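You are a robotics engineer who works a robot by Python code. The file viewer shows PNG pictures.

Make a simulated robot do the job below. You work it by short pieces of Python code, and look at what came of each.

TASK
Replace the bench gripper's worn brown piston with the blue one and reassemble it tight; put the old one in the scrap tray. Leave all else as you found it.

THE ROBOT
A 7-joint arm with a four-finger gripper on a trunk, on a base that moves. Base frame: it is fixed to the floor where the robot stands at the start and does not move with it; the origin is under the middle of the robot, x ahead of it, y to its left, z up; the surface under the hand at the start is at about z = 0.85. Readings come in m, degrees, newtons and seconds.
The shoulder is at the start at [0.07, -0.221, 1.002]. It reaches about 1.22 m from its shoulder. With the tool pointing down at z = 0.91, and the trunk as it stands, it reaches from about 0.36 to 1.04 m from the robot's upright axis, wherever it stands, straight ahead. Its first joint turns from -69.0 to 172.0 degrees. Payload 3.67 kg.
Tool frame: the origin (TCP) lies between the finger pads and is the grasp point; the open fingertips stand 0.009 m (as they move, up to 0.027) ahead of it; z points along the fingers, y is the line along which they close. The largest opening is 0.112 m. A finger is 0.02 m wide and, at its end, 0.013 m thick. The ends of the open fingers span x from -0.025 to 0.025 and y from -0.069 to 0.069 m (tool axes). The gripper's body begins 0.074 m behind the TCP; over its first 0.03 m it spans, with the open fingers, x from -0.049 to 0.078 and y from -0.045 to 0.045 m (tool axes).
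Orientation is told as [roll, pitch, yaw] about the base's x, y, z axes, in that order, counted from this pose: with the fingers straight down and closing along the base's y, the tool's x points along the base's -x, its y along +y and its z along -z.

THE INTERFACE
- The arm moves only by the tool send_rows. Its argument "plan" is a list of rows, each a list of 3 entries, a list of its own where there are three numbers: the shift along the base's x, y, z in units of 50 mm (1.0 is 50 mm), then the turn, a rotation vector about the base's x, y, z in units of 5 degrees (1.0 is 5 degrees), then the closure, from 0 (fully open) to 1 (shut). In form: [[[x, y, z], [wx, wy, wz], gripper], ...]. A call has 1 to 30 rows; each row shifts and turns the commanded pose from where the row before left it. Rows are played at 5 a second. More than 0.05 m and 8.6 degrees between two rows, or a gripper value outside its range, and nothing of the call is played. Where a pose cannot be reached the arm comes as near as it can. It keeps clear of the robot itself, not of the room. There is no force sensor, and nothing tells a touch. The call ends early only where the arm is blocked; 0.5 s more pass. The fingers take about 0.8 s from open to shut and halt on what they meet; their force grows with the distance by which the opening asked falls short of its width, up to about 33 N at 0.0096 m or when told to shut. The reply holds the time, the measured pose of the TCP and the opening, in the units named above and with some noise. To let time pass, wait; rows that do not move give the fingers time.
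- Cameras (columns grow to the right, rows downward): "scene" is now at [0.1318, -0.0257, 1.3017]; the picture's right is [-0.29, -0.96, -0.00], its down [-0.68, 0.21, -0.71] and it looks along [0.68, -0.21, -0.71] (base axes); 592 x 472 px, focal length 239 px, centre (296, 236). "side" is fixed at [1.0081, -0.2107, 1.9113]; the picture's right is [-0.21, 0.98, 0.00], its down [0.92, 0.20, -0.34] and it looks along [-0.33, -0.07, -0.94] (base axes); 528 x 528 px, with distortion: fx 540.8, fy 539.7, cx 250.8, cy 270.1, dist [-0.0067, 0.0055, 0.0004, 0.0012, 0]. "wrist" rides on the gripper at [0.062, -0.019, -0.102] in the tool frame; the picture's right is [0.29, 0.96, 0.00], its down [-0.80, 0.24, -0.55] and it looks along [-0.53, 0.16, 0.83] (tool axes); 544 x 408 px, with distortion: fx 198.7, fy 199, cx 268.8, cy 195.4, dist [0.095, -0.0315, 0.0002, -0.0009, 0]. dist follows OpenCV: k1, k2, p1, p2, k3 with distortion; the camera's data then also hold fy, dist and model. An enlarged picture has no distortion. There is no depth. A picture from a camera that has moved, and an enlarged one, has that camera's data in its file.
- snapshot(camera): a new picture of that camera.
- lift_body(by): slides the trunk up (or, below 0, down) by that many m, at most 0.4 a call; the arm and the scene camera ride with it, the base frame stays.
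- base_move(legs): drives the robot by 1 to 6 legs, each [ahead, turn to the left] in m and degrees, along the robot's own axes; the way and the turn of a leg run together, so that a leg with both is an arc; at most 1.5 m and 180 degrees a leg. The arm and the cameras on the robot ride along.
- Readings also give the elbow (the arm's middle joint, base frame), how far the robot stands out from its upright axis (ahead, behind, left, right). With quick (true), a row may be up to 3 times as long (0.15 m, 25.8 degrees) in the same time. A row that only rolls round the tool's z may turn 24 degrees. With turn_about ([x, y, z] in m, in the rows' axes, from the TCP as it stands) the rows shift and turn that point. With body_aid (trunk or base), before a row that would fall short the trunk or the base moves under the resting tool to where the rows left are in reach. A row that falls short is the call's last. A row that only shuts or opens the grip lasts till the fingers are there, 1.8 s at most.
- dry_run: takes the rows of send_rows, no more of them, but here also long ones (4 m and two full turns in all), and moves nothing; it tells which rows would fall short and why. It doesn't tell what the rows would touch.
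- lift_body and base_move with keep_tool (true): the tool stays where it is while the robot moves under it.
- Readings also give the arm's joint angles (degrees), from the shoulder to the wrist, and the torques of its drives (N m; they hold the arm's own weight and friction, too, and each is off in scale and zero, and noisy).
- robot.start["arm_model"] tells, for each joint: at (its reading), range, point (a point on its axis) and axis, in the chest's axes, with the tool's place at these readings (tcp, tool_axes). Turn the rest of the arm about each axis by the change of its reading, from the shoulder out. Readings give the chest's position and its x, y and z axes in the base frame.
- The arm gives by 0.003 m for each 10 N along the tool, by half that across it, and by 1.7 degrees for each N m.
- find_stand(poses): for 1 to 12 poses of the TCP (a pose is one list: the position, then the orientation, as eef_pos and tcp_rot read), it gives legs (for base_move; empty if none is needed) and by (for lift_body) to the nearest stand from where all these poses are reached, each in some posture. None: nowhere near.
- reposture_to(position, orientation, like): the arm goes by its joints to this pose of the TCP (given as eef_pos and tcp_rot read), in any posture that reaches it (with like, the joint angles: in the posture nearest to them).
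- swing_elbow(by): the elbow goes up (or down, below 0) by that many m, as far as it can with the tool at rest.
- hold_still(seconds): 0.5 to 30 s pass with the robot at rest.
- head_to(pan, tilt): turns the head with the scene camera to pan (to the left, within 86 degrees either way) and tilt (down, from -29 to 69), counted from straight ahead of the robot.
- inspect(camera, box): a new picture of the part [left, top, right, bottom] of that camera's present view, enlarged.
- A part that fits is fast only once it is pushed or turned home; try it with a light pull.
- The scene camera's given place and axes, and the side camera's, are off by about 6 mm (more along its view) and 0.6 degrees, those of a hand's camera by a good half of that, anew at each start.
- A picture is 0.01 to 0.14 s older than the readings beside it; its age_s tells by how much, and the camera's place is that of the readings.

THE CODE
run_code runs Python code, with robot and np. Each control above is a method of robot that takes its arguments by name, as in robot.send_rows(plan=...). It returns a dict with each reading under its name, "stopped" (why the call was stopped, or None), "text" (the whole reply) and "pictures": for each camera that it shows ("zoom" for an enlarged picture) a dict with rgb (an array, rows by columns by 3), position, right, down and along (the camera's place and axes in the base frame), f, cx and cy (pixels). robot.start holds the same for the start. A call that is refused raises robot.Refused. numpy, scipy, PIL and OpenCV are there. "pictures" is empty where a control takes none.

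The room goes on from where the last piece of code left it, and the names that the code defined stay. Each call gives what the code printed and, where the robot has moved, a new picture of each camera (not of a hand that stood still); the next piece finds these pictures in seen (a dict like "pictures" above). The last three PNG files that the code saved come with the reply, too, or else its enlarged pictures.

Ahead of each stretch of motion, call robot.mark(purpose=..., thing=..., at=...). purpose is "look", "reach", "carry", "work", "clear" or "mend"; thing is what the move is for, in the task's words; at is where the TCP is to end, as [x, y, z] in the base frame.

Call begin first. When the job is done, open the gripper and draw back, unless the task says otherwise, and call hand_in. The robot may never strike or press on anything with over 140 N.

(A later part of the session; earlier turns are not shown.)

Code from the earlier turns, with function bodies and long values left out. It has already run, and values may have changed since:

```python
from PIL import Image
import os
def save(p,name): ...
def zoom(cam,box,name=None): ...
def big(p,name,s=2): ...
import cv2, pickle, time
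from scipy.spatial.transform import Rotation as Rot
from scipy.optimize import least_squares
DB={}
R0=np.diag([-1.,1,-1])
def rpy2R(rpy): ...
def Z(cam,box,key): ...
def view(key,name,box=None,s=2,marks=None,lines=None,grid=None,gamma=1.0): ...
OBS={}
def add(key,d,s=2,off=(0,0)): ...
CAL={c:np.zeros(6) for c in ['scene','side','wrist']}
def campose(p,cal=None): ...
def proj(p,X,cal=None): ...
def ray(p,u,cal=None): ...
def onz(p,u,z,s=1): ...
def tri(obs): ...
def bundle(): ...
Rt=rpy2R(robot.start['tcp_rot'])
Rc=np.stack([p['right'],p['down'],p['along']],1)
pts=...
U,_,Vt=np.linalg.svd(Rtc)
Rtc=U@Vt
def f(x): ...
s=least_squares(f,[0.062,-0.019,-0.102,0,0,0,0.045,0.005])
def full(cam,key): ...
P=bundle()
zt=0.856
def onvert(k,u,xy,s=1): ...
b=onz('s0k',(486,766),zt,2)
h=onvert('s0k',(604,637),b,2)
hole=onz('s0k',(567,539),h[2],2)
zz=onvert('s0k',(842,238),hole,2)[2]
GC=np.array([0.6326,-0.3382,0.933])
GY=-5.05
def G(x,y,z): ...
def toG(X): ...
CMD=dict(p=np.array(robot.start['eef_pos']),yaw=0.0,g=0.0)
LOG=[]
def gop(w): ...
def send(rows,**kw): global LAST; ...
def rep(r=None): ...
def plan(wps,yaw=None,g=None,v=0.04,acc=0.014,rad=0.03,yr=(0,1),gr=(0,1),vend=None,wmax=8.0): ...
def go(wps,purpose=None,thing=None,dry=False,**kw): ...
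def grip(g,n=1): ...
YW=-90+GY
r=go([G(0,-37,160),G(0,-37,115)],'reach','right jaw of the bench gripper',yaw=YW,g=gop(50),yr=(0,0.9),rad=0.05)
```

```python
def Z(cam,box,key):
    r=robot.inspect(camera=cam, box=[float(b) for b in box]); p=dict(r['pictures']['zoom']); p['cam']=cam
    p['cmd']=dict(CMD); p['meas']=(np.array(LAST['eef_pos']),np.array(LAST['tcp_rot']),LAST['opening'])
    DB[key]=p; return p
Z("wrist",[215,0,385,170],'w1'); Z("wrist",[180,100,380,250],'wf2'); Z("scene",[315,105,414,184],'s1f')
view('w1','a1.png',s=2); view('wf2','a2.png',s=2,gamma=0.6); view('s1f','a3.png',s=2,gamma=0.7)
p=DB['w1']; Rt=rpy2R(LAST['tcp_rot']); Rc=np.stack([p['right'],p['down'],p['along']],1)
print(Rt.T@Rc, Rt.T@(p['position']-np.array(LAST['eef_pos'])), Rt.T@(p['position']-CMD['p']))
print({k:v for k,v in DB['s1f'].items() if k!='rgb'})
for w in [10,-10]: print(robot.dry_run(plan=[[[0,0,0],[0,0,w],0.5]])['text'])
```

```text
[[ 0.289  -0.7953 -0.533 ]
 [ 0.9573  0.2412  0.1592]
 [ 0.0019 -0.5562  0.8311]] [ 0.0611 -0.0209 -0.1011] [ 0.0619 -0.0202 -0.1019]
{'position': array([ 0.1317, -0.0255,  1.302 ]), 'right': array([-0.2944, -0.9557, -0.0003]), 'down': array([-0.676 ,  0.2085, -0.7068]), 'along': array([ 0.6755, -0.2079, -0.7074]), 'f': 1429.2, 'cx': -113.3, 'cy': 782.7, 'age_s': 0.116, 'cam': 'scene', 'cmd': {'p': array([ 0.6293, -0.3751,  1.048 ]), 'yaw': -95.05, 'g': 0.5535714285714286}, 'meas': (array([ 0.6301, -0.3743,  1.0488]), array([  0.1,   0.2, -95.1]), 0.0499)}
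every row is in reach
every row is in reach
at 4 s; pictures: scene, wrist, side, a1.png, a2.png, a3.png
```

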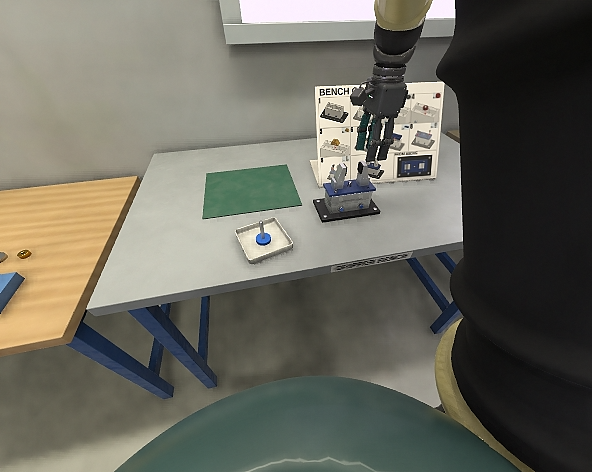

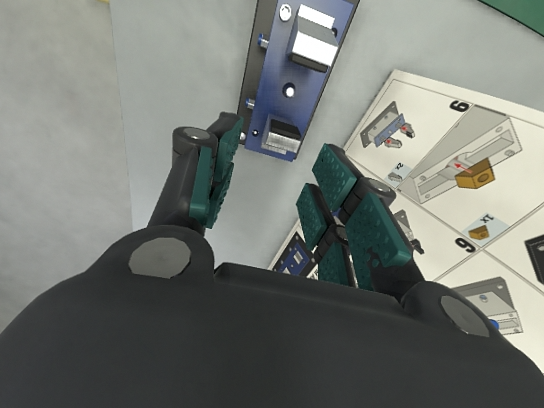

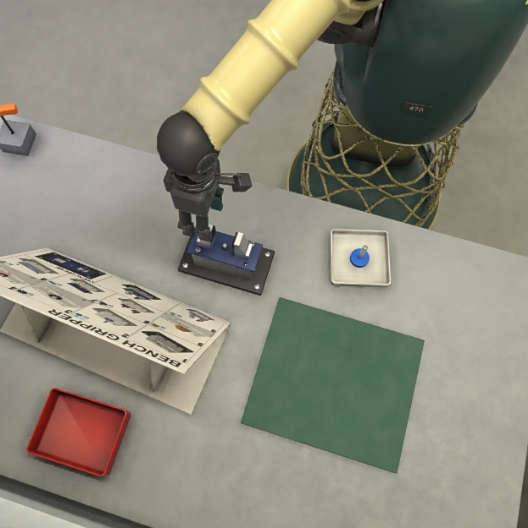

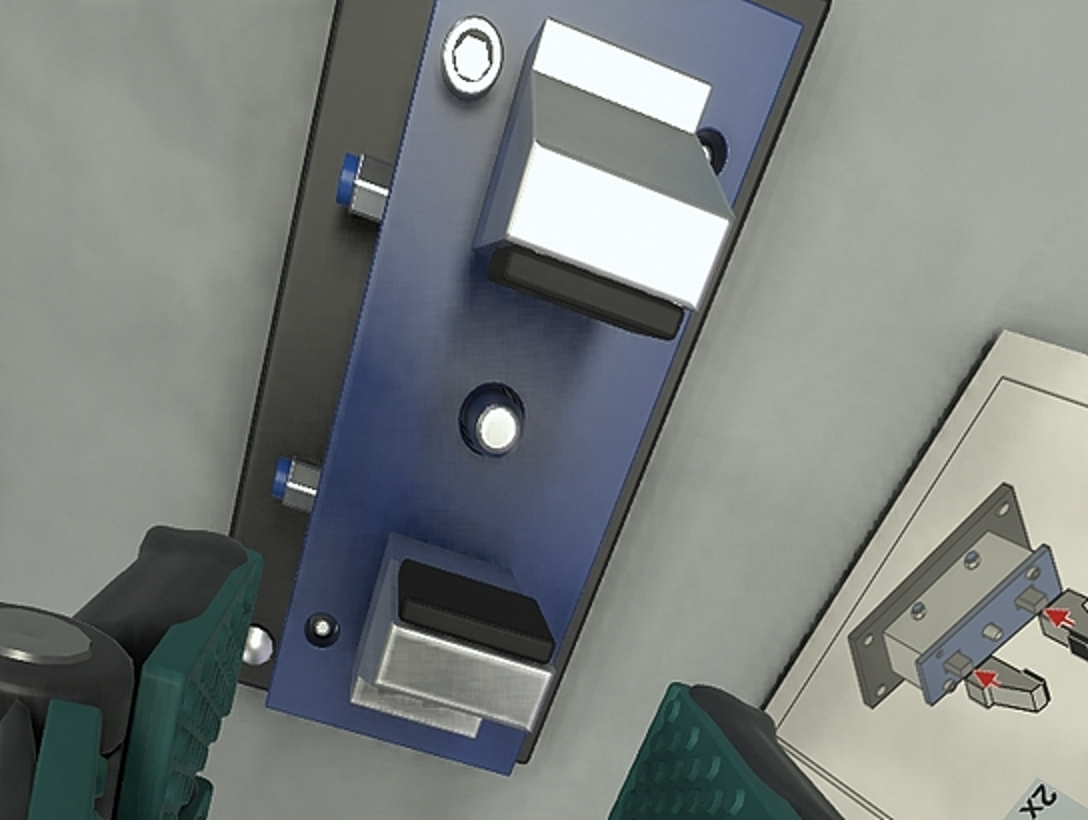

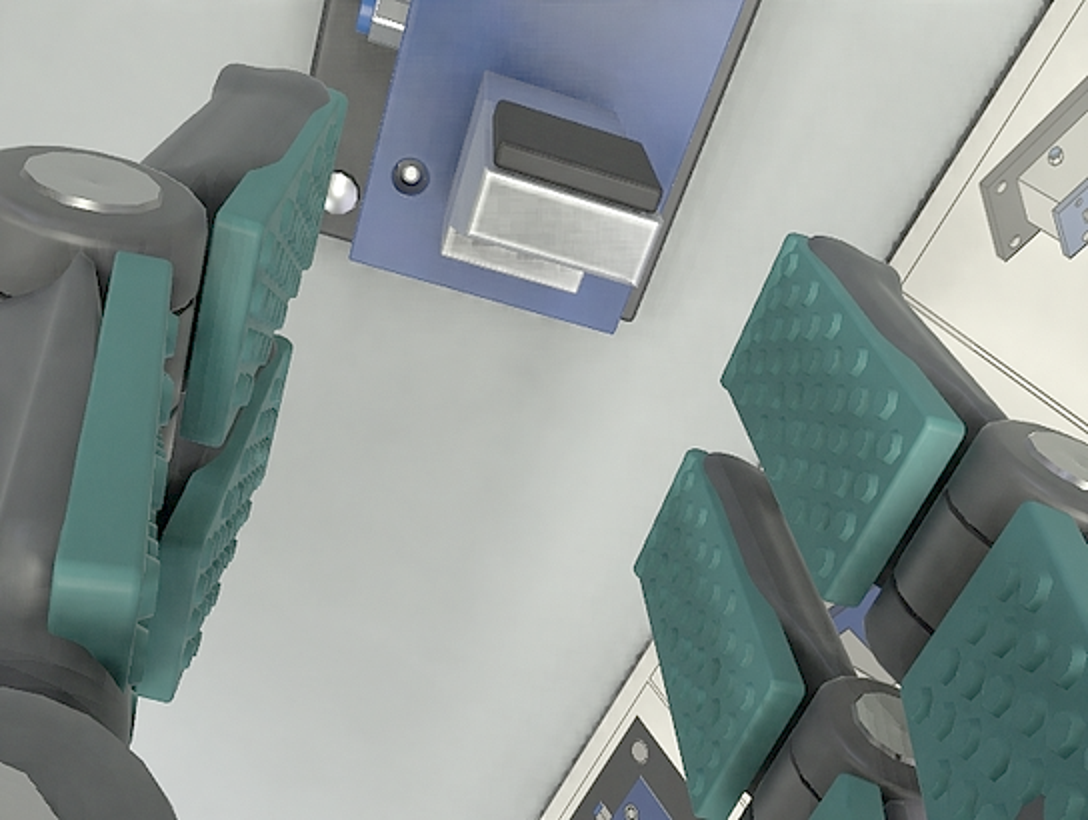

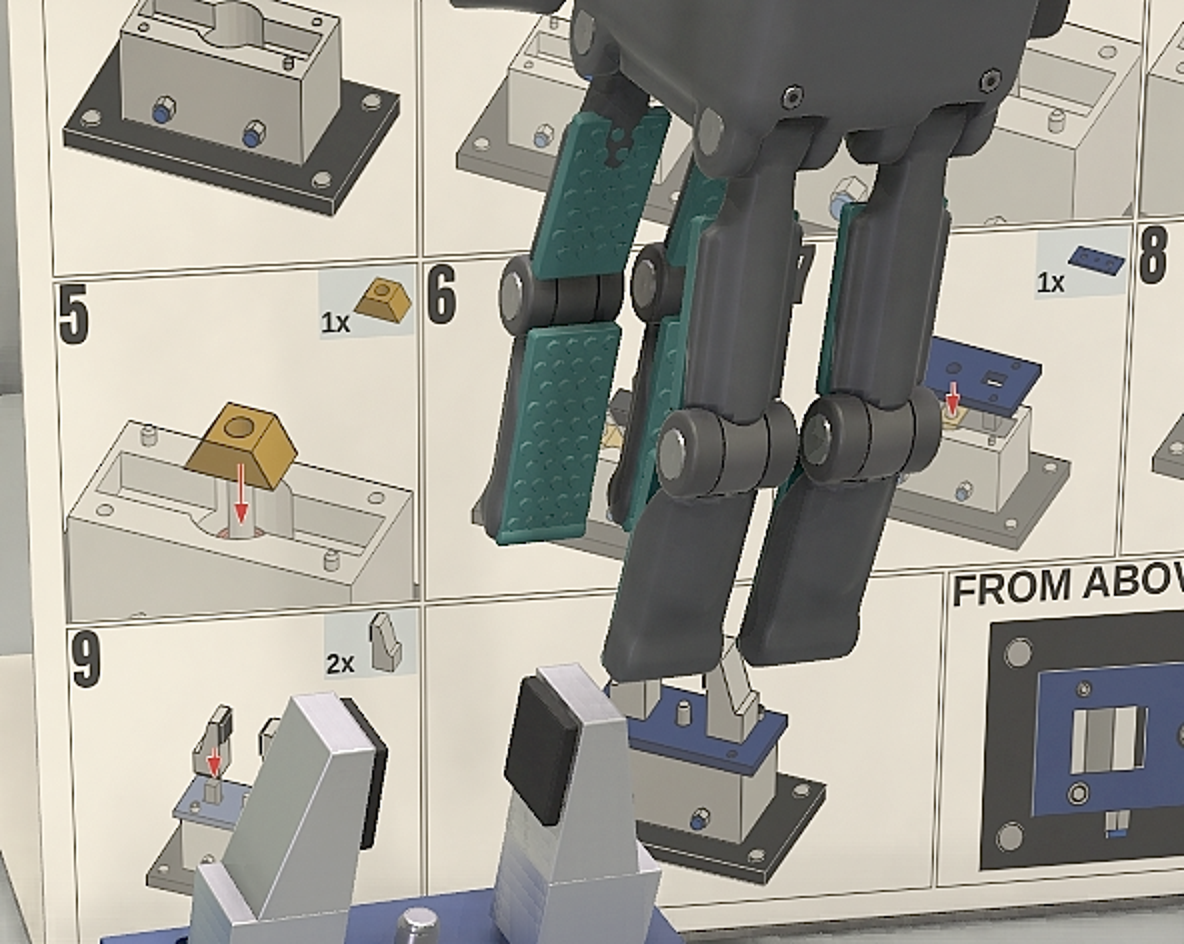

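```python
add('w1',dict(jLFL=(538,141),jLBL=(729,219),jLBR=(695,308),jLFR=(506,236),jRFL=(396,622),jRBL=(552,671),jRBR=(530,731),jRFR=(375,683),cFR=(266,707),cBR=(512,775),cBL=(803,25),sL=(472,55),rod=(497,427),oFR=(322,628)))
P=bundle()
for n in ['cFL','cFR','cBL','cBR','rod','sL','sR','jRFR','jLBL']: print(n,np.round(toG(P[n]),1))
a=np.arctan2(0.2885,0.9575); e=np.radians(33.7)
rM=np.array([np.sin(a),np.cos(a),0]); alM=np.array([-np.cos(a)*np.sin(e),np.sin(a)*np.sin(e),np.cos(e)]); RM=np.stack([rM,np.cross(alM,rM),alM],1); tM=np.array([0.062,-0.0187,-0.102])
print(RM)
def toolpose(p):
    p=DB[p] if isinstance(p,str) else p
    R=np.stack([p['right'],p['down'],p['along']],1); U,_,Vt=np.linalg.svd(R); R=U@Vt
    Rt=R@RM.T; return np.array(p['position'])-Rt@tM, Rt
def rpy(R): return Rot.from_matrix(R@R0).as_euler('xyz',degrees=True)
for k in ['w0','w1']: print(toolpose(k)[0],rpy(toolpose(k)[1]))
print('true mount',tM+RM@CAL['wrist'][:3])
o,Rt=toolpose('w1')
for a_,b_ in [((788,233),(499,546)),((720,381),(584,539))]:
    X=tri([('wf2',np.array(a_)/2),('s1f',np.array(b_)/2)]); print('tip',(X-o)@Rt*1000, proj('wf2',X)*2, proj('s1f',X)*2)
def ontool(k,u,ax,val,s=2):
    o,Rt=toolpose(k); c,d=ray(k,np.array(u)/s); c=(c-o)@Rt; d=d@Rt; return (c+d*(val/1000-c[ax])/d[ax])*1000
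for u in [(788,233),(720,381),(688,448),(633,570),(348,95),(293,341)]: print(ontool('wf2',u,2,24))
for k,u,X in pts[:8]: print(ontool(k,u,2,9))
```

```text
rms 0.6686399785945679 {'scene': array([-0.0027, -0.0016, -0.0074,  0.0039,  0.0009,  0.0062]), 'side': array([ 0.0034,  0.0034,  0.0027, -0.0007,  0.0009, -0.0026]), 'wrist': array([-0.0024,  0.0046,  0.0039,  0.0041, -0.0032, -0.0001])}
cFL [-24.6  69.   -1.7]
cFR [-24.8 -66.5  -1.7]
cBL [32.6 68.9 -1.7]
cBR [ 32.7 -66.1  -1.5]
rod [ 3.8  1.4 12.5]
sL [-17.1  49.4   4.1]
sR [ 25.  -46.6   4.1]
jRFR [ -8.6 -32.4  65.5]
jLBL [16.5 35.1 65.6]
[[ 0.2885 -0.7966 -0.5313]
 [ 0.9575  0.24    0.1601]
 [ 0.     -0.5548  0.832 ]]
[ 0.6625 -0.5784  1.1805] [-0.0675  0.1319 -0.0237]
[ 0.6277 -0.3752  1.048 ] [  0.0222   0.0787 -95.0688]
true mount [ 0.0555 -0.0193 -0.1013]
tip [24.6101 26.4736 23.5742] [789.0146 232.008 ] [499.7181 546.0227]
tip [ 4.5166 26.6849 24.1172] [720.4513 380.4696] [584.4018 538.944 ]
[24.3629 26.5676 24.    ]
[ 4.4797 26.6171 24.    ]
[-5.6822 26.4903 24.    ]
[-26.2207  26.6717  24.    ]
[ 24.6501 -25.8351  24.    ]
[ -5.6258 -25.9086  24.    ]
[ 24.6934 -56.8822   9.    ]
[  3.5275 -56.9636   9.    ]
[ -6.0688 -57.0491   9.    ]
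[-28.1435 -57.038    9.    ]
[24.1552 58.1779  9.    ]
[ 3.512  58.3686  9.    ]
[-6.5461 58.0338  9.    ]
[-27.1573  58.3196   9.    ]
at 4 s; pictures: none, as the robot has not moved
```

```python
HOBS=[] # key, uv, (xs, ys), opening ; xs in +-1 (inner), +-2 (outer)
for k,u,X in pts[:8]: HOBS.append((k,np.array(u)/2,int(np.sign(X[0]))*(2 if abs(X[0])>0.01 else 1),int(np.sign(X[1])),112,'w0'))
for u,xs,ys in [((788,233),2,1),((720,381),1,1),((688,448),-1,1),((633,570),-2,1),((348,95),2,-1),((293,341),-1,-1)]: HOBS.append(('wf2',np.array(u)/2,xs,ys,50,'w1'))
for u,xs,ys in [((499,546),2,1),((584,539),1,1)]: HOBS.append(('s1f',np.array(u)/2,xs,ys,50,'w1'))
HP=np.array([0.0253,0.005,0.0012,0.009,0.023])
def bundle(verbose=True,skip=()):
    global HP
    O={kn:u for kn,u in OBS.items() if kn[0] not in skip}
    names=sorted({n for (_,n) in O if sum(1 for (_,m) in O if m==n)>1}); idx={n:i for i,n in enumerate(names)}
    X0=np.array([tri([(k,u) for (k,m),u in O.items() if m==n]) for n in names])
    cams=['scene','side','wrist']; sig={'scene':(0.006,0.008),'side':(0.006,0.008),'wrist':(0.005,0.005)}
    keys=sorted({k for k,_ in O}); grp={k:([idx[n] for (kk,n) in O if kk==k and n in idx],np.array([u for (kk,n),u in O.items() if kk==k and n in idx])) for k in keys}
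    TP={h[5]:toolpose(h[5]) for h in HOBS}
    def f(x):
        cal={c:x[6*i:6*i+6] for i,c in enumerate(cams)}; hp=x[18:23]; X=x[23:].reshape(-1,3); r=[]
        for k in keys:
            if len(grp[k][0]): r+=list(((proj(k,X[grp[k][0]],cal)-grp[k][1])/0.7).ravel())
        for k,u,xs,ys,op,tk in HOBS:
            o,Rt=TP[tk]; Xt=np.array([np.sign(xs)*(hp[0] if abs(xs)==2 else hp[1]),ys*(op/2000+hp[2]),hp[3] if op==112 else hp[4]])
            r+=list((proj(k,o+Rt@Xt,cal)-u)/1.5)
        r+=list((hp[:4]-[0.025,0.005,0.001,0.009])/0.0005)
        for c in cams: r+=list(cal[c][:3]/sig[c][0])+list(cal[c][3:]/sig[c][1])
        for g in [['cFL','cFR','cBL','cBR'],['jLFL','jLBR','jRFR','jRBL']]:
            r+=[(X[idx[a]][2]-X[idx[g[0]]][2])/0.0002 for a in g[1:]]
        return np.array(r)
    s=least_squares(f,np.r_[np.concatenate([CAL[c] for c in cams]),HP,X0.ravel()],x_scale=0.001,loss='soft_l1')
    for i,c in enumerate(cams): CAL[c]=s.x[6*i:6*i+6]
    HP=s.x[18:23]; P=dict(zip(names,s.x[23:].reshape(-1,3)))
    if verbose:
        print('rms',np.sqrt(np.mean(s.fun**2)),CAL,'HP',HP,'mount',tM+RM@CAL['wrist'][:3])
        print({k:np.round(np.sqrt(np.mean((proj(k,s.x[23:].reshape(-1,3)[grp[k][0]])-grp[k][1])**2)),2) for k in keys if len(grp[k][0])})
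    return P
P=bundle()
for n in ['cFL','cFR','cBL','cBR','rod','sL','sR','jRFR','jLBL','prod','pbase']: print(n,np.round(toG(P[n]),1))
```

```text
rms 0.5815717899603964 {'scene': array([-0.0042,  0.001 , -0.0082,  0.0049,  0.0015,  0.0071]), 'side': array([ 0.0042,  0.0041,  0.001 , -0.0008,  0.0009, -0.0019]), 'wrist': array([-0.0026,  0.0031,  0.0044,  0.0025, -0.0029,  0.0007])} HP [0.0255 0.0049 0.001  0.009  0.0251] mount [ 0.0564 -0.0198 -0.1   ]
{'d0': np.float64(0.37), 'd0p': np.float64(0.16), 's0': np.float64(0.34), 's0p': np.float64(0.21), 'w0': np.float64(0.33), 'w1': np.float64(0.56)}
cFL [-24.9  69.8  -3.7]
cFR [-25.2 -66.1  -3.7]
cBL [32.5 69.6 -3.7]
cBR [ 32.5 -65.8  -3.6]
rod [ 3.6  1.9 10.5]
sL [-17.4  50.1   2. ]
sR [ 24.8 -46.2   2.1]
jRFR [ -9.  -32.   63.7]
jLBL [16.4 35.8 63.8]
prod [-83.8 263.6 -11.8]
pbase [-83.5 263.3 -68.4]
at 4 s; pictures: none, as the robot has not moved
```

```python
def setG(P):
    global GC,GY
    GC=np.mean([P[n] for n in ['cFL','cFR','cBL','cBR']],0); e=(P['cFL']-P['cFR']+P['cBL']-P['cBR'])/2
    GY=float(np.degrees(np.arctan2(-e[0],e[1]))); print('GC',GC,'GY',GY)
setG(P)
CMD['p']=toolpose('w1')[0].copy()
def tool(show=True):
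    p=dict(robot.snapshot(camera='wrist')['pictures']['wrist']); o,R=toolpose(p)
    if show: print('   tool G',np.round(toG(o),2),'rpy',np.round(rpy(R),2),' minus cmd',np.round(toG(o)-toG(CMD['p']),2))
    return o,R
go([G(0,-37,85),G(0,-37,38)],'reach','right jaw of the bench gripper',v=0.025,acc=0.01); tool()
Z("wrist",[180,0,400,230],'w2'); Z("scene",[305,140,404,219],'s2')
view('w2','a1.png',s=2,gamma=0.8); view('s2','a2.png',s=2,gamma=0.8)
```

```text
GC [ 0.6365 -0.3367  0.9294] GY -5.105329736342829
t 5.4 stop None | cmdG [  0. -37.  38.] yaw -95.0 | measG [ -0.1 -36.3  38.9] [0.1, 0.2, -95.1] open 0.0499
   q [155.6, -11.5, -27.7, 113.2, 26.5, -52.5, 56.2] tau [29.52, -0.28, -6.81, -12.64, 0.06, 0.04, -0.02] chest z 1.0029
   tool G [ -2.33 -37.15  39.07] rpy [ -0.05   0.14 -95.16]  minus cmd [-2.33 -0.15  1.07]
at 5 s; pictures: scene, wrist, side, a1.png, a2.png
```

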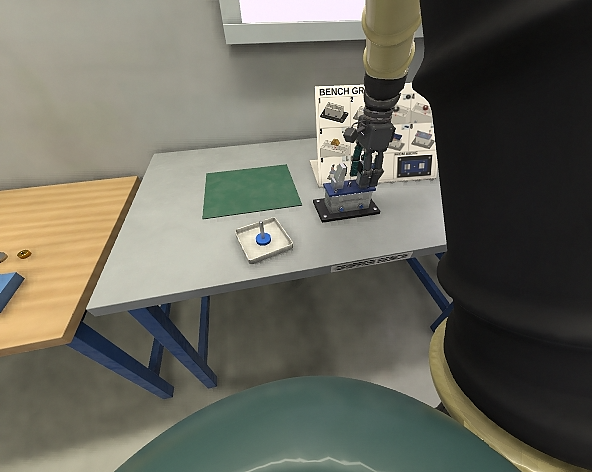

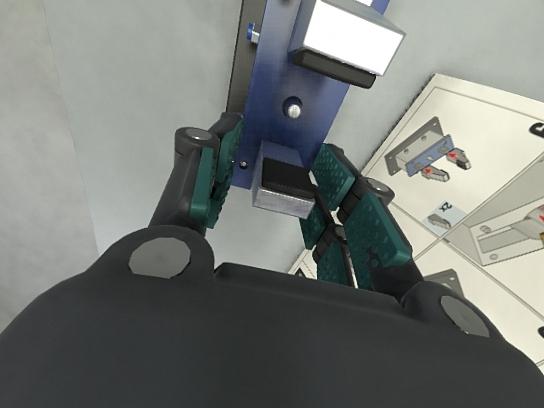

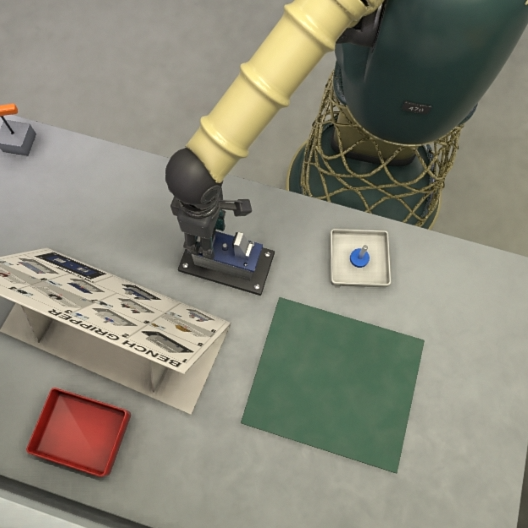

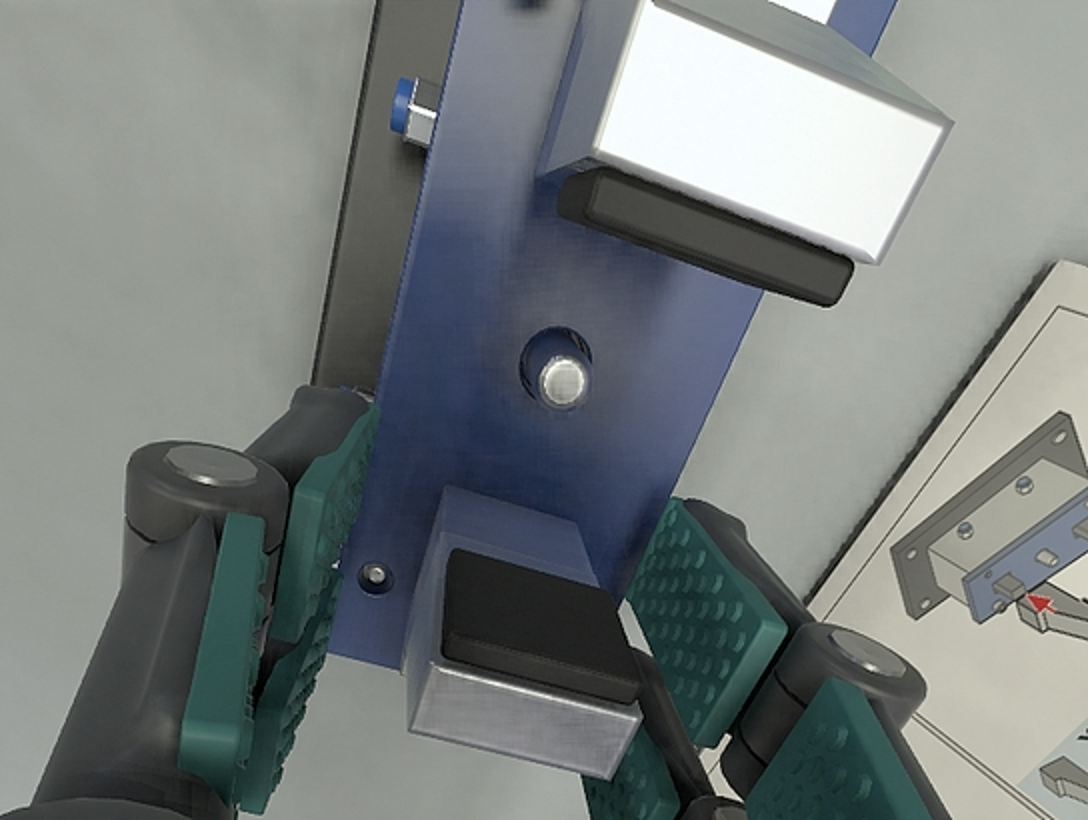

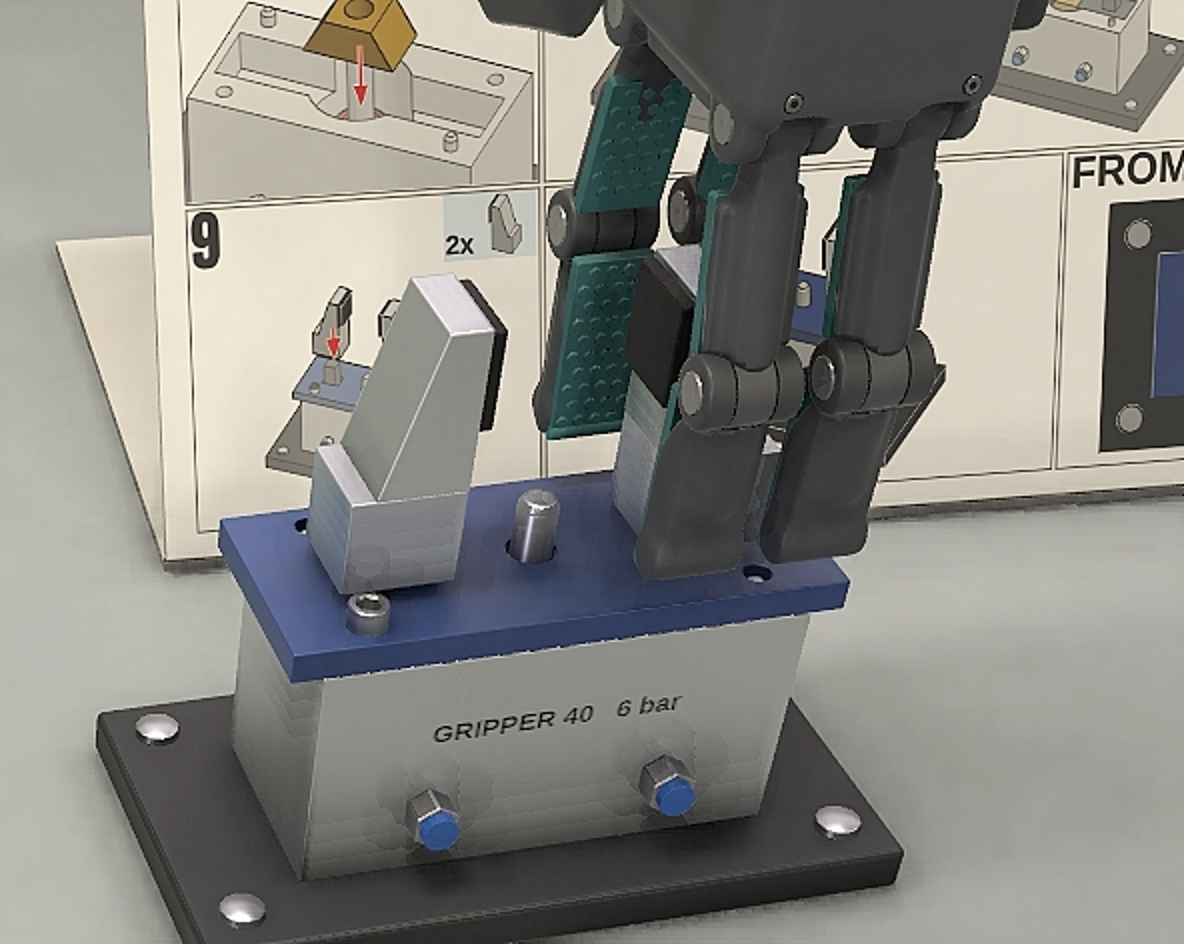

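```python
add('w2',dict(jLBL=(953,123),jLBR=(880,264),jLFR=(591,156),jRFL=(426,660),jRBL=(642,715),jRBR=(611,779),jRFR=(408,732),oFR=(376,578),rod=(563,381)))
def pnp(k,pairs=None,rs=0.002):
    p=DB[k]; pairs=pairs or [(P[n],u) for (kk,n),u in OBS.items() if kk==k and n in P]
    X=np.array([a for a,b in pairs]); U=np.array([b for a,b in pairs]); o,Rt=toolpose(k)
    def f(x):
        # true tool = reported tool moved by x
        Xr=Rot.from_rotvec(-x[3:]).apply(X-o-x[:3])+o
        return np.r_[(proj(k,Xr)-U).ravel()/0.7,x[3:]/rs]
    s=least_squares(f,np.zeros(6),x_scale=0.001)
    print(k,'true tool G',np.round(toG(o+s.x[:3]),2),'shift',np.round(toG(o+s.x[:3])-toG(o),2),'rot',np.round(np.degrees(s.x[3:]),2),'rms',np.round(np.sqrt(np.mean(s.fun**2)),2))
    return o+s.x[:3]
for k in ['w0','w1','w2']: pnp(k)
AM=robot.start['arm_model']
def fk(r):
    R=np.eye(3); t=np.zeros(3)
    for q,q0,pt,ax in zip(r['joint angles'],AM['at'],AM['point'],AM['axis']):
        ax=np.array(ax)/np.linalg.norm(ax); Rj=Rot.from_rotvec(ax*np.radians(q-q0)).as_matrix(); tj=np.array(pt)-Rj@np.array(pt)
        t=t+R@tj; R=R@Rj
    C=np.array(r['chest axes']).T
    return np.array(r['chest position'])+C@(R@np.array(AM['tcp'])+t)
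for r,k in [(robot.start,'w0'),(LOG[0][1],'w1'),(LOG[1][1],'w2')]:
    print(toG(fk(r)),toG(r['eef_pos']),toG(toolpose(k)[0]))
print(LAST['text'])
```

```text
w0 true tool G [  47.65 -238.32  251.31] shift [0.26 0.18 0.13] rot [-0.03  0.02  0.04] rms 0.43
w1 true tool G [ -5.38 -39.21 118.6 ] shift [-0.05 -0.09 -0.06] rot [ 0.07  0.01 -0.07] rms 0.7
w2 true tool G [ -1.34 -37.38  38.4 ] shift [ 0.99 -0.24 -0.67] rot [-0.08  0.06  0.04] rms 1.85
[  50.8738 -237.6501  252.0061] [  49.2983 -238.1755  251.8403] [  47.3915 -238.4922  251.1759]
[ -2.256  -38.2514 120.4321] [ -3.019  -38.037  119.4403] [ -5.3309 -39.1206 118.6625]
[  0.8167 -36.4719  39.1681] [ -0.0647 -36.2671  38.9403] [ -2.3253 -37.1457  39.0713]
t: 5.4
eef_pos: [0.6332, -0.3728, 0.9683]
tcp_rot: [0.1, 0.2, -95.1]
opening: 0.0499
joint angles: [155.6, -11.5, -27.7, 113.2, 26.5, -52.5, 56.2]
joint torques: [29.52, -0.28, -6.81, -12.64, 0.06, 0.04, -0.02]
elbow: [0.3106, -0.1339, 1.4573]
joints allow a turn about the tool's z of: [10.0, -300.0]
trunk travel left (down, up): [-0.45, 0.39]
robot x, y, heading: [0.0017, -0.0013, 0.2]
stands out: [0.703, 0.28, 0.3, 0.441]
chest position: [0.0012, -0.0009, 1.0029]
chest axes: [[1.0, 0.0, -0.0001], [0.0, 1.0, 0.0002], [0.0001, -0.0002, 1.0]]
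head pan, tilt: [-17.1, 45.0]
at 5 s; pictures: none, as the robot has not moved
```

```python
P=bundle(); setG(P)
for (k,n),u in OBS.items():
    if k in('w1','w2') and n in P: print(k,n,np.round(proj(k,P[n])-u,1))
for n in P: print(n,np.round(toG(P[n]),1))
for k in ['w0','w1','w2']: pnp(k)
```

```text
rms 1.0072408922169203 {'scene': array([-0.0037,  0.003 , -0.0101,  0.0058,  0.0004,  0.006 ]), 'side': array([ 0.0028,  0.0045, -0.0005, -0.0006,  0.0022, -0.0012]), 'wrist': array([-0.0025,  0.0034,  0.005 ,  0.0048, -0.0038, -0.0001])} HP [0.0253 0.0049 0.0008 0.009  0.0251] mount [ 0.0559 -0.0194 -0.0997]
{'d0': np.float64(0.4), 'd0p': np.float64(0.13), 's0': np.float64(0.34), 's0p': np.float64(0.18), 'w0': np.float64(0.37), 'w1': np.float64(0.83), 'w2': np.float64(1.89)}
GC [ 0.6364 -0.3368  0.9285] GY -5.132432782007398
w1 jLFL [-1.  -0.1]
w1 jLBL [ 0.8 -1. ]
w1 jLBR [-0.1  0. ]
w1 jLFR [-0.7  0.2]
w1 jRFL [-2.6 -0.6]
w1 jRBL [-0.8 -0.4]
w1 jRBR [-0.9 -0.1]
w1 jRFR [-1.3  0.8]
w1 cFR [-0.3 -1.1]
w1 cBR [-1.4 -1. ]
w1 cBL [-0.5 -0. ]
w1 sL [ 0. -0.]
w1 rod [-0.3  0.1]
w1 oFR [-0.7  0.4]
w2 jLBL [-0.1  1.1]
w2 jLBR [0.  0.1]
w2 jLFR [3.5 0.3]
w2 jRFL [5.4 1. ]
w2 jRBL [0.  0.2]
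w2 jRBR [ 0.2 -0.6]
w2 jRFR [ 3.8 -1. ]
w2 oFR [ 1.2 -0.1]
w2 rod [1.7 0.5]
cBL [28.7 68.  -0. ]
cBR [ 28.9 -67.8   0.1]
cFL [-28.7  68.   -0. ]
cFR [-28.9 -68.1   0. ]
hBL [ 28.7  59.9 -67.5]
hBR [ 28.6 -60.2 -67. ]
hFR [-28.9 -60.1 -67. ]
jLBL [12.7 34.1 67.7]
jLBR [12.7 24.3 67.6]
jLFL [-12.5  34.1  67.7]
jLFR [-12.8  24.4  67.5]
jRBL [ 12.4 -24.2  67.8]
jRBR [ 12.7 -34.2  67.7]
jRFL [-12.8 -24.1  67.8]
jRFR [-12.7 -34.1  67.7]
oBL [21.  48.   0.1]
oFR [-21.3 -48.2   0.4]
pbase [-87.9 262.1 -65.4]
prod [-88.2 262.4  -8.7]
rBL [ 37.1  77.3 -66.2]
rBR [ 36.9 -77.3 -67.1]
rFL [-37.3  77.1 -66.6]
rFR [-37.2 -77.6 -66.2]
rod [-0.3  0.1 14.2]
sL [-21.2  48.3   5.7]
sR [ 21.1 -48.1   5.9]
w0 true tool G [  47.66 -238.71  252.49] shift [ 0.04 -0.39  0.43] rot [ 0.01 -0.01  0.01] rms 0.46
w1 true tool G [ -5.52 -39.   119.7 ] shift [-0.32 -0.04  0.15] rot [ 0.03 -0.01 -0.1 ] rms 0.87
w2 true tool G [ -1.62 -37.03  39.4 ] shift [ 0.58 -0.04 -0.56] rot [-0.08  0.04  0.06] rms 1.55
at 5 s; pictures: none, as the robot has not moved
```

```python
def dG(x,y,z): return G(x,y,z)-GC
def nudge(x,y,z,g=None,n=1,yaw=0,hold=0):
    g=CMD['g'] if g is None else g
    d=dG(x,y,z)/0.05/n
    r=send([[list(map(float,d)),[0.,0.,yaw/5/n],float(g)]]*n+[[[0,0,0],[0,0,0],float(g)]]*hold); rep(r); return tool()
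nudge(2.0,0,-1.0,g=gop(34),n=2)
grip(1.0); tool()
Z("wrist",[180,0,400,230],'w3'); view('w3','a1.png',s=2,gamma=0.8)
```

```text
t 6.0 stop None | cmdG [  2.1 -36.8  37.9] yaw -95.0 | measG [  2.5 -36.9  37.5] [0.1, 0.2, -95.1] open 0.0338
   q [155.3, -11.4, -27.7, 112.8, 26.5, -52.5, 56.3] tau [30.55, -0.35, -6.99, -12.28, 0.08, 0.04, -0.06] chest z 1.0028
   tool G [  1.63 -38.31  38.62] rpy [  0.02   0.11 -95.12]  minus cmd [-0.5  -1.47  0.73]
t 6.6 stop None | cmdG [  2.1 -36.8  37.9] yaw -95.0 | measG [  2.2 -37.1  37.4] [0.0, 0.3, -95.1] open 0.0259
   q [155.3, -11.3, -27.7, 112.8, 26.5, -52.5, 56.2] tau [30.77, -1.12, -7.07, -13.19, 0.0, 0.21, 0.02] chest z 1.0029
   tool G [  1.3  -38.51  38.54] rpy [ -0.01   0.18 -95.11]  minus cmd [-0.83 -1.67  0.65]
at 7 s; pictures: scene, wrist, side, a1.png
```

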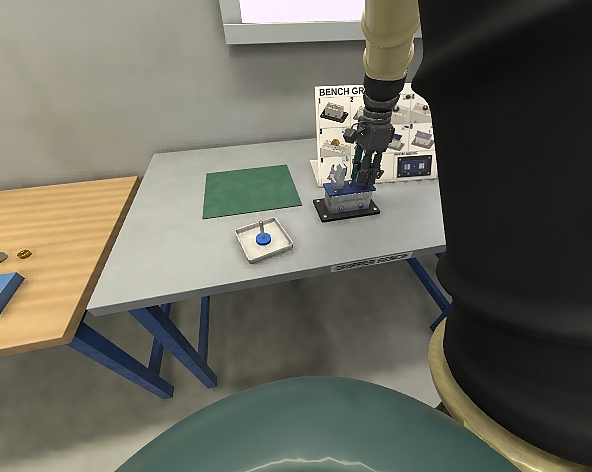

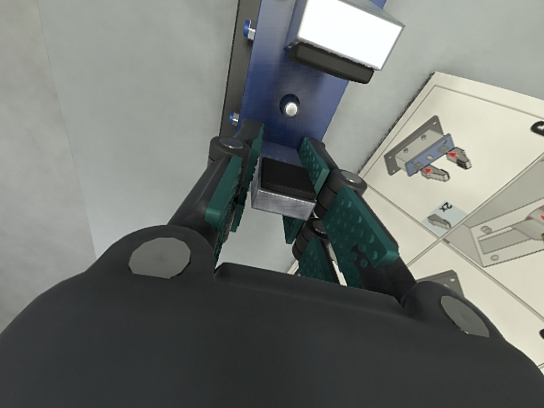

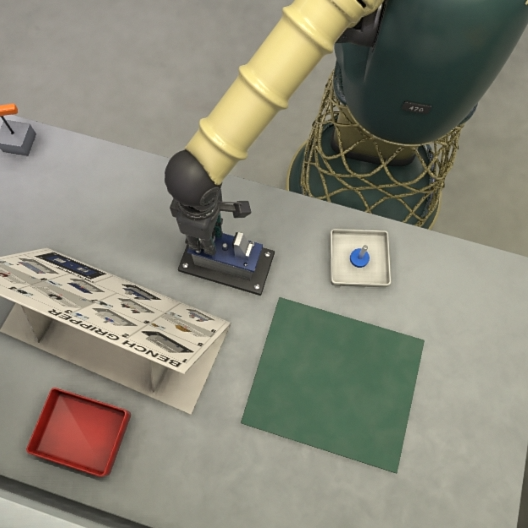

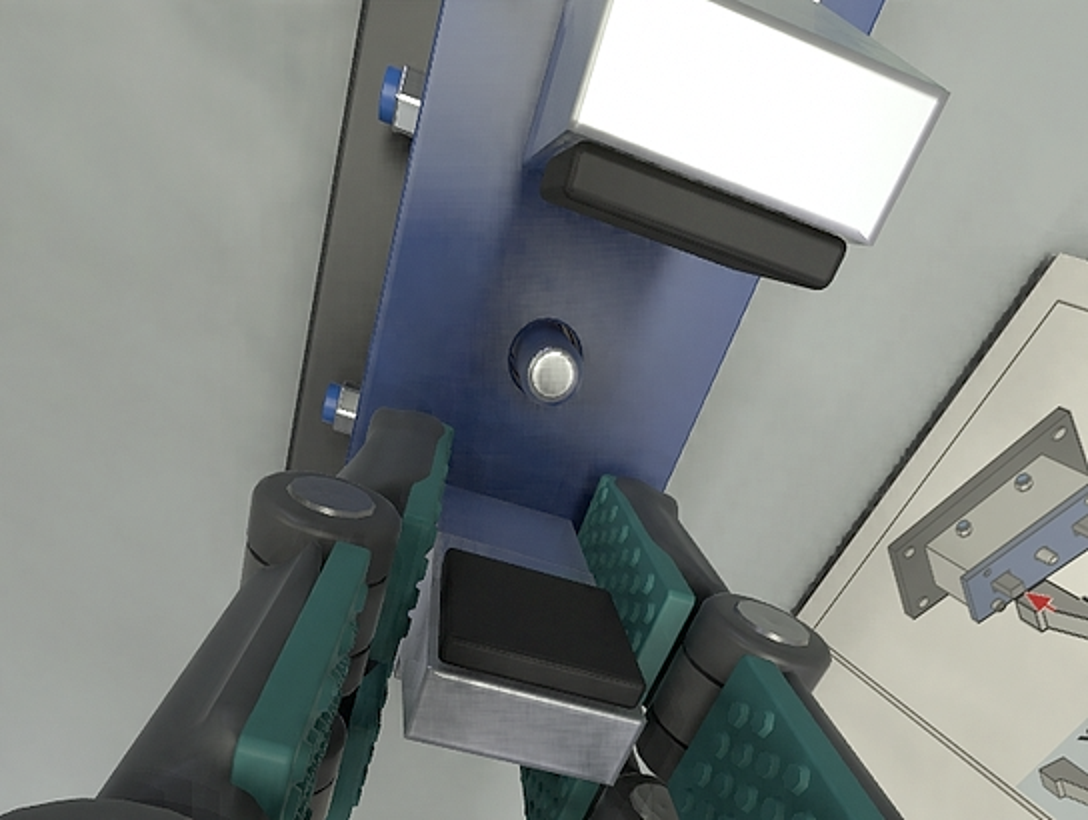

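```python
add('w3',dict(jLBL=(948,93),jLBR=(873,244),jLFR=(569,129),rod=(552,373)))
def shift(k1,k2,X,half=14,srch=30):
    # where the patch round X in k1 lies in k2
    a=cv2.cvtColor(np.asarray(DB[k1]['rgb']).astype(np.uint8),cv2.COLOR_RGB2GRAY); b=cv2.cvtColor(np.asarray(DB[k2]['rgb']).astype(np.uint8),cv2.COLOR_RGB2GRAY)
    u=np.round(X).astype(int); T=a[u[1]-half:u[1]+half,u[0]-half:u[0]+half]
    l=max(u[0]-half-srch,0); t=max(u[1]-half-srch,0); S=b[t:u[1]+half+srch,l:u[0]+half+srch]
    m=cv2.matchTemplate(S,T,cv2.TM_CCOEFF_NORMED); j,i=np.unravel_index(m.argmax(),m.shape)
    dx=dy=0
    if 0<i<m.shape[1]-1: dx=0.5*(m[j,i-1]-m[j,i+1])/(m[j,i-1]-2*m[j,i]+m[j,i+1])
    if 0<j<m.shape[0]-1: dy=0.5*(m[j-1,i]-m[j+1,i])/(m[j-1,i]-2*m[j,i]+m[j+1,i])
    return np.array([l+i+half+dx-u[0],t+j+half+dy-u[1]]),m.max()
for n,u,z in [('jLBL',(953,123),67.7),('jLBR',(880,264),67.7),('jLFR',(591,156),67.7),('rod',(563,381),14),('port',(405,105),-50),('board',(1058,265),-72)]:
    u=np.array(u)/2; X=onz('w2',u,GC[2]+z/1000); print(n,shift('w2','w3',u),proj('w3',X)-u)
```

```text
jLBL (array([ -2.2604, -14.2854]), np.float32(0.9849613)) [ -8.2107 -21.5481]
jLBR (array([ -3.8651, -10.016 ]), np.float32(0.98791677)) [ -9.0406 -16.799 ]
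jLFR (array([-10.1746, -13.4071]), np.float32(0.98209065)) [-16.0051 -20.5969]
rod (array([-5.6402, -3.852 ]), np.float32(0.9487602)) [-8.306  -7.4545]
port (array([-5.9225, -5.4842]), np.float32(0.89372134)) [-7.916  -8.2165]
board (array([-0.2046, -3.2512]), np.float32(0.9801091)) [-2.3188 -5.1943]
at 7 s; pictures: none, as the robot has not moved
```

```python
for k,us in [('w2',[(426,660),(642,715),(611,779),(408,732)]),('w3',[(426,663),(644,718),(615,783),(404,736)])]:
    print(k,[np.round(ontool(k,u,2,-29),1) for u in us])
print([np.round(ontool('w3',u,2,27),1) for u in [(454,428),(605,475)]])
print([np.round(ontool('w2',u,2,25.1),1) for u in [(381,407),(673,497)]])
Z("wrist",[235,135,335,225],'t'); view('t','a1.png',s=2,gamma=0.7)
Z("scene",[305,140,404,219],'s3'); view('s3','a2.png',s=2,gamma=0.8)
print(shift('s2','s3',np.array((655,262))/2,half=8,srch=8),shift('s2','s3',np.array((445,300))/2,half=12,srch=8),shift('s2','s3',np.array((793,103))/2,half=10,srch=12))
```

```text
w2 [array([ 13.6, -12. , -29. ]), array([ 13.6,  14. , -29. ]), array([  3.6,  14.3, -29. ]), array([  3.4, -11.5, -29. ])]
w3 [array([ 13.2, -11.9, -29. ]), array([ 13.3,  14.4, -29. ]), array([  3.1,  15. , -29. ]), array([  2.6, -11.8, -29. ])]
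[array([ 24.8, -13.1,  27. ]), array([24.7, 13.8, 27. ])]
[array([ 25. , -25.4,  25.1]), array([25. , 25.9, 25.1])]
(array([-0.2822,  0.4195]), np.float32(0.879968)) (array([-0.3729,  0.3766]), np.float32(0.9478007)) (array([-2.6961,  4.0071]), np.float32(0.66879475))
at 7 s; pictures: a1.png, a2.png
```

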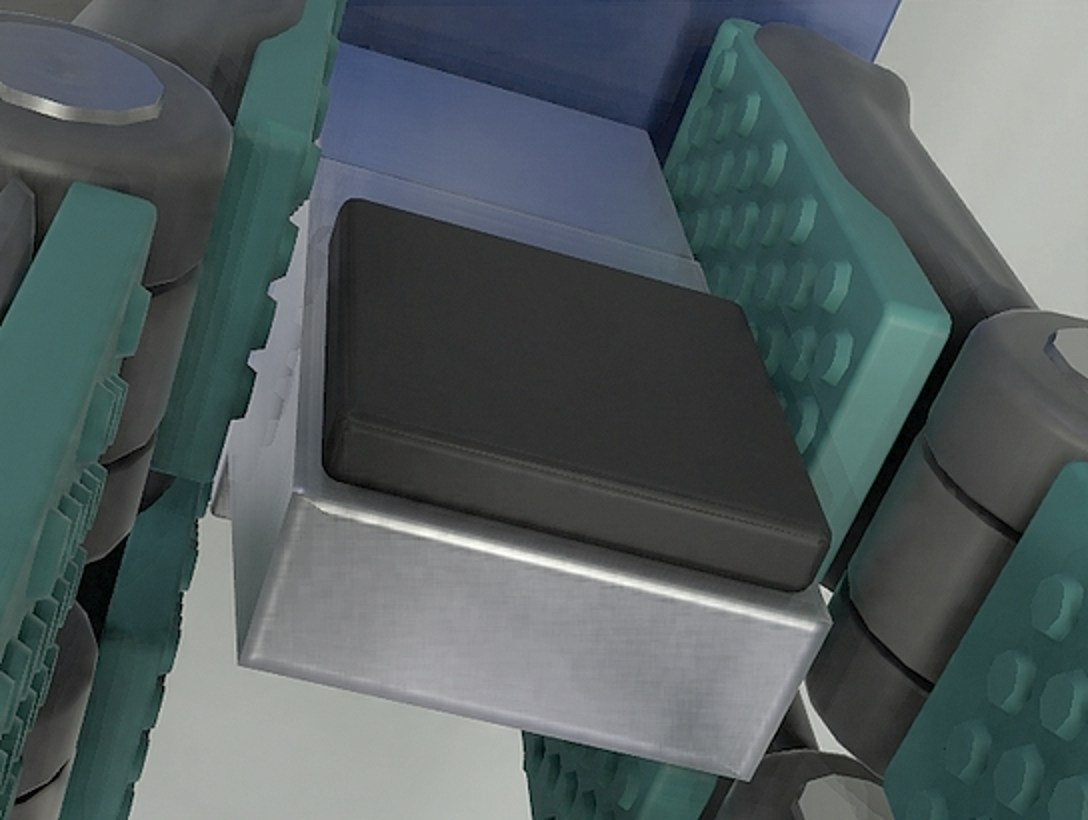

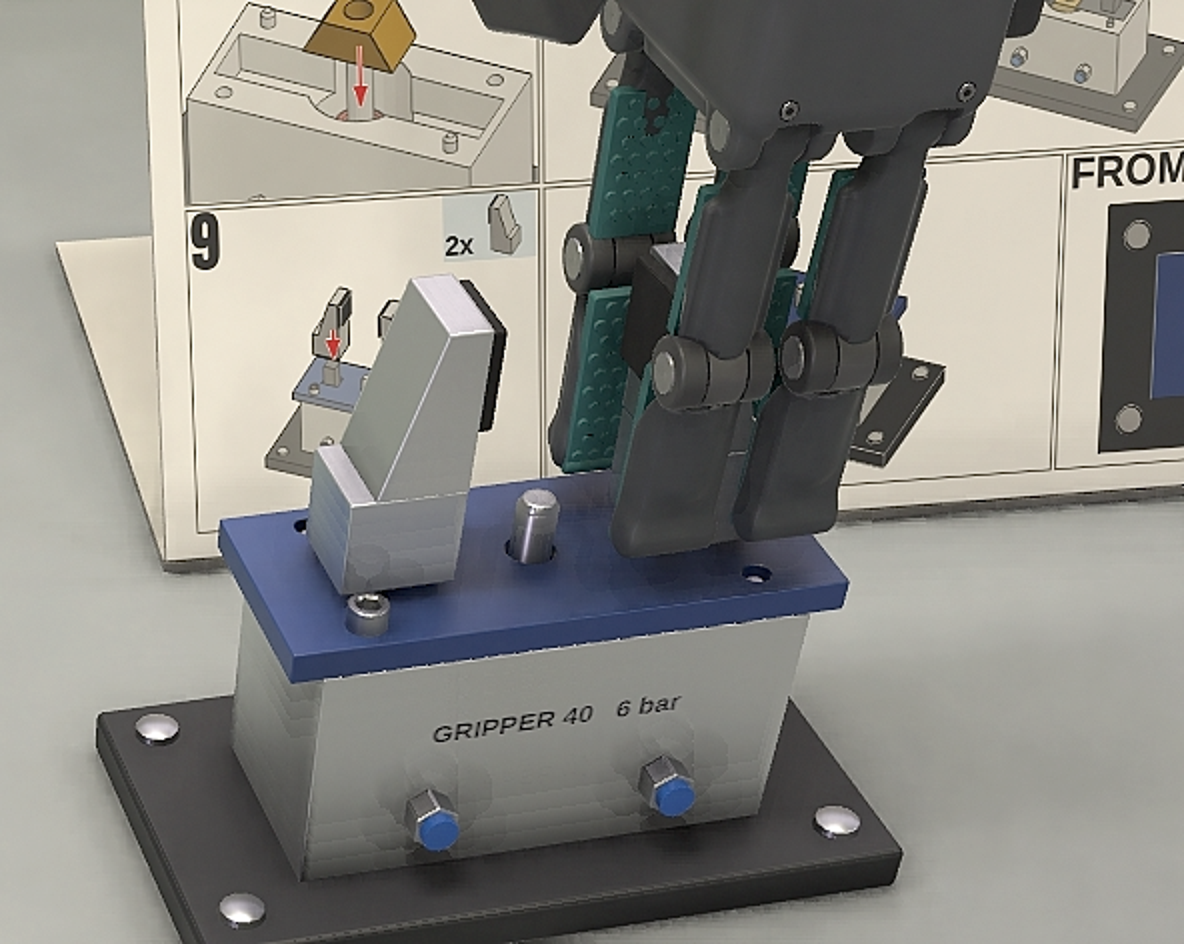

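```python
GRASP={}
GRASP['jawR']=CMD['p'].copy()
go([CMD['p']+dG(-0.7,0,30)],'work','pull the right jaw off its post',v=0.008,acc=0.004); tool()
Z("scene",[305,130,404,209],'s4'); view('s4','a2.png',s=2,gamma=0.8)
```

```text
t 8.1 stop None | cmdG [  1.4 -36.8  67.9] yaw -95.0 | measG [  2.9 -36.2  67. ] [0.1, 0.2, -95.1] open 0.0259
   q [157.0, -12.1, -28.4, 111.5, 25.6, -55.7, 57.0] tau [29.67, -0.2, -7.58, -13.36, -0.06, -0.05, -0.01] chest z 1.0029
   tool G [  1.64 -37.17  68.  ] rpy [ -0.01   0.12 -95.06]  minus cmd [ 0.21 -0.33  0.11]
at 8 s; pictures: scene, wrist, side, a2.png
```

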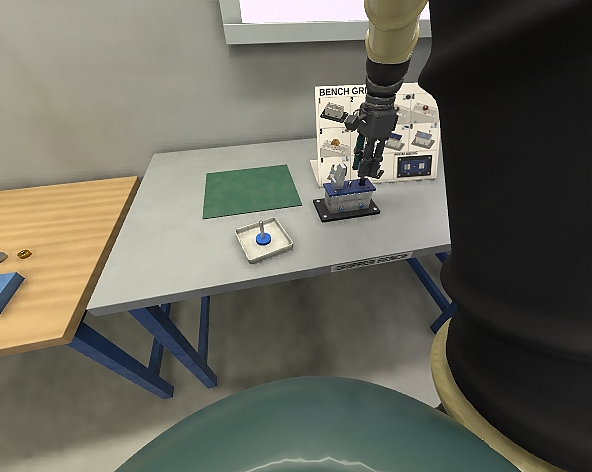

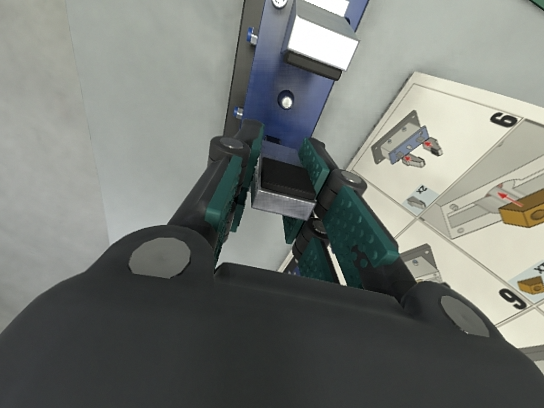

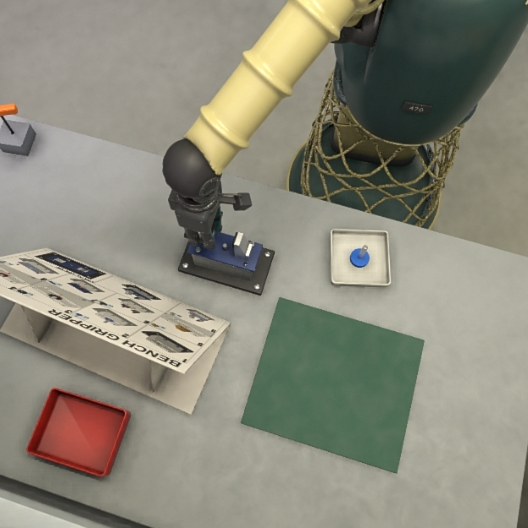

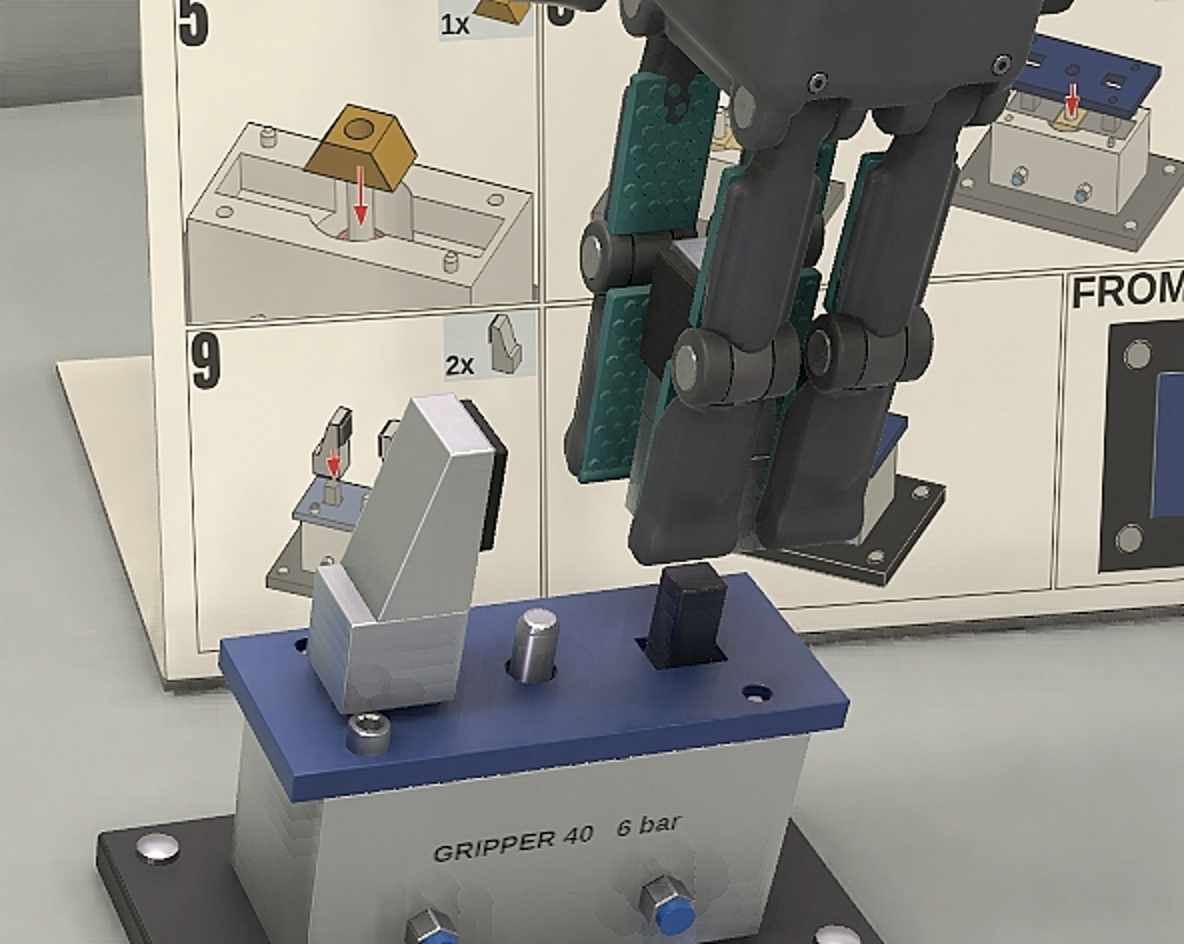

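```python
Z("scene",[250,150,349,229],'sm1'); Z("side",[240,265,328,353],'dm1'); Z("scene",[160,160,259,239],'sm2'); Z("side",[370,296,458,384],'dm2')
def mosaic(items,name,cols=2):
    ims=[view(k,'_t.png',box=b,s=s,gamma=g) for k,b,s,g in items]; os.remove('_t.png')
    w=max(i.width for i in ims); h=max(i.height for i in ims); rows=(len(ims)+cols-1)//cols
    M=Image.new('RGB',(w*cols,h*rows))
    for i,im in enumerate(ims): M.paste(im,((i%cols)*w,(i//cols)*h))
    M.save(name)
cs=[]
for k,X in [('sm1',G(40,126,-73)),('dm1',G(40,126,-73)),('sm2',G(40,420,-73)),('dm2',G(40,420,-73))]:
    u=np.round(proj(k,X)).astype(int); cs.append((k,[u[0]-50,u[1]-50,u[0]+50,u[1]+50],5,1.0)); print(k,u-50)
mosaic(cs,'a1.png')
```

```text
sm1 [264 274]
dm1 [186 135]
sm2 [216 294]
dm2 [260 202]
at 8 s; pictures: a1.png
```

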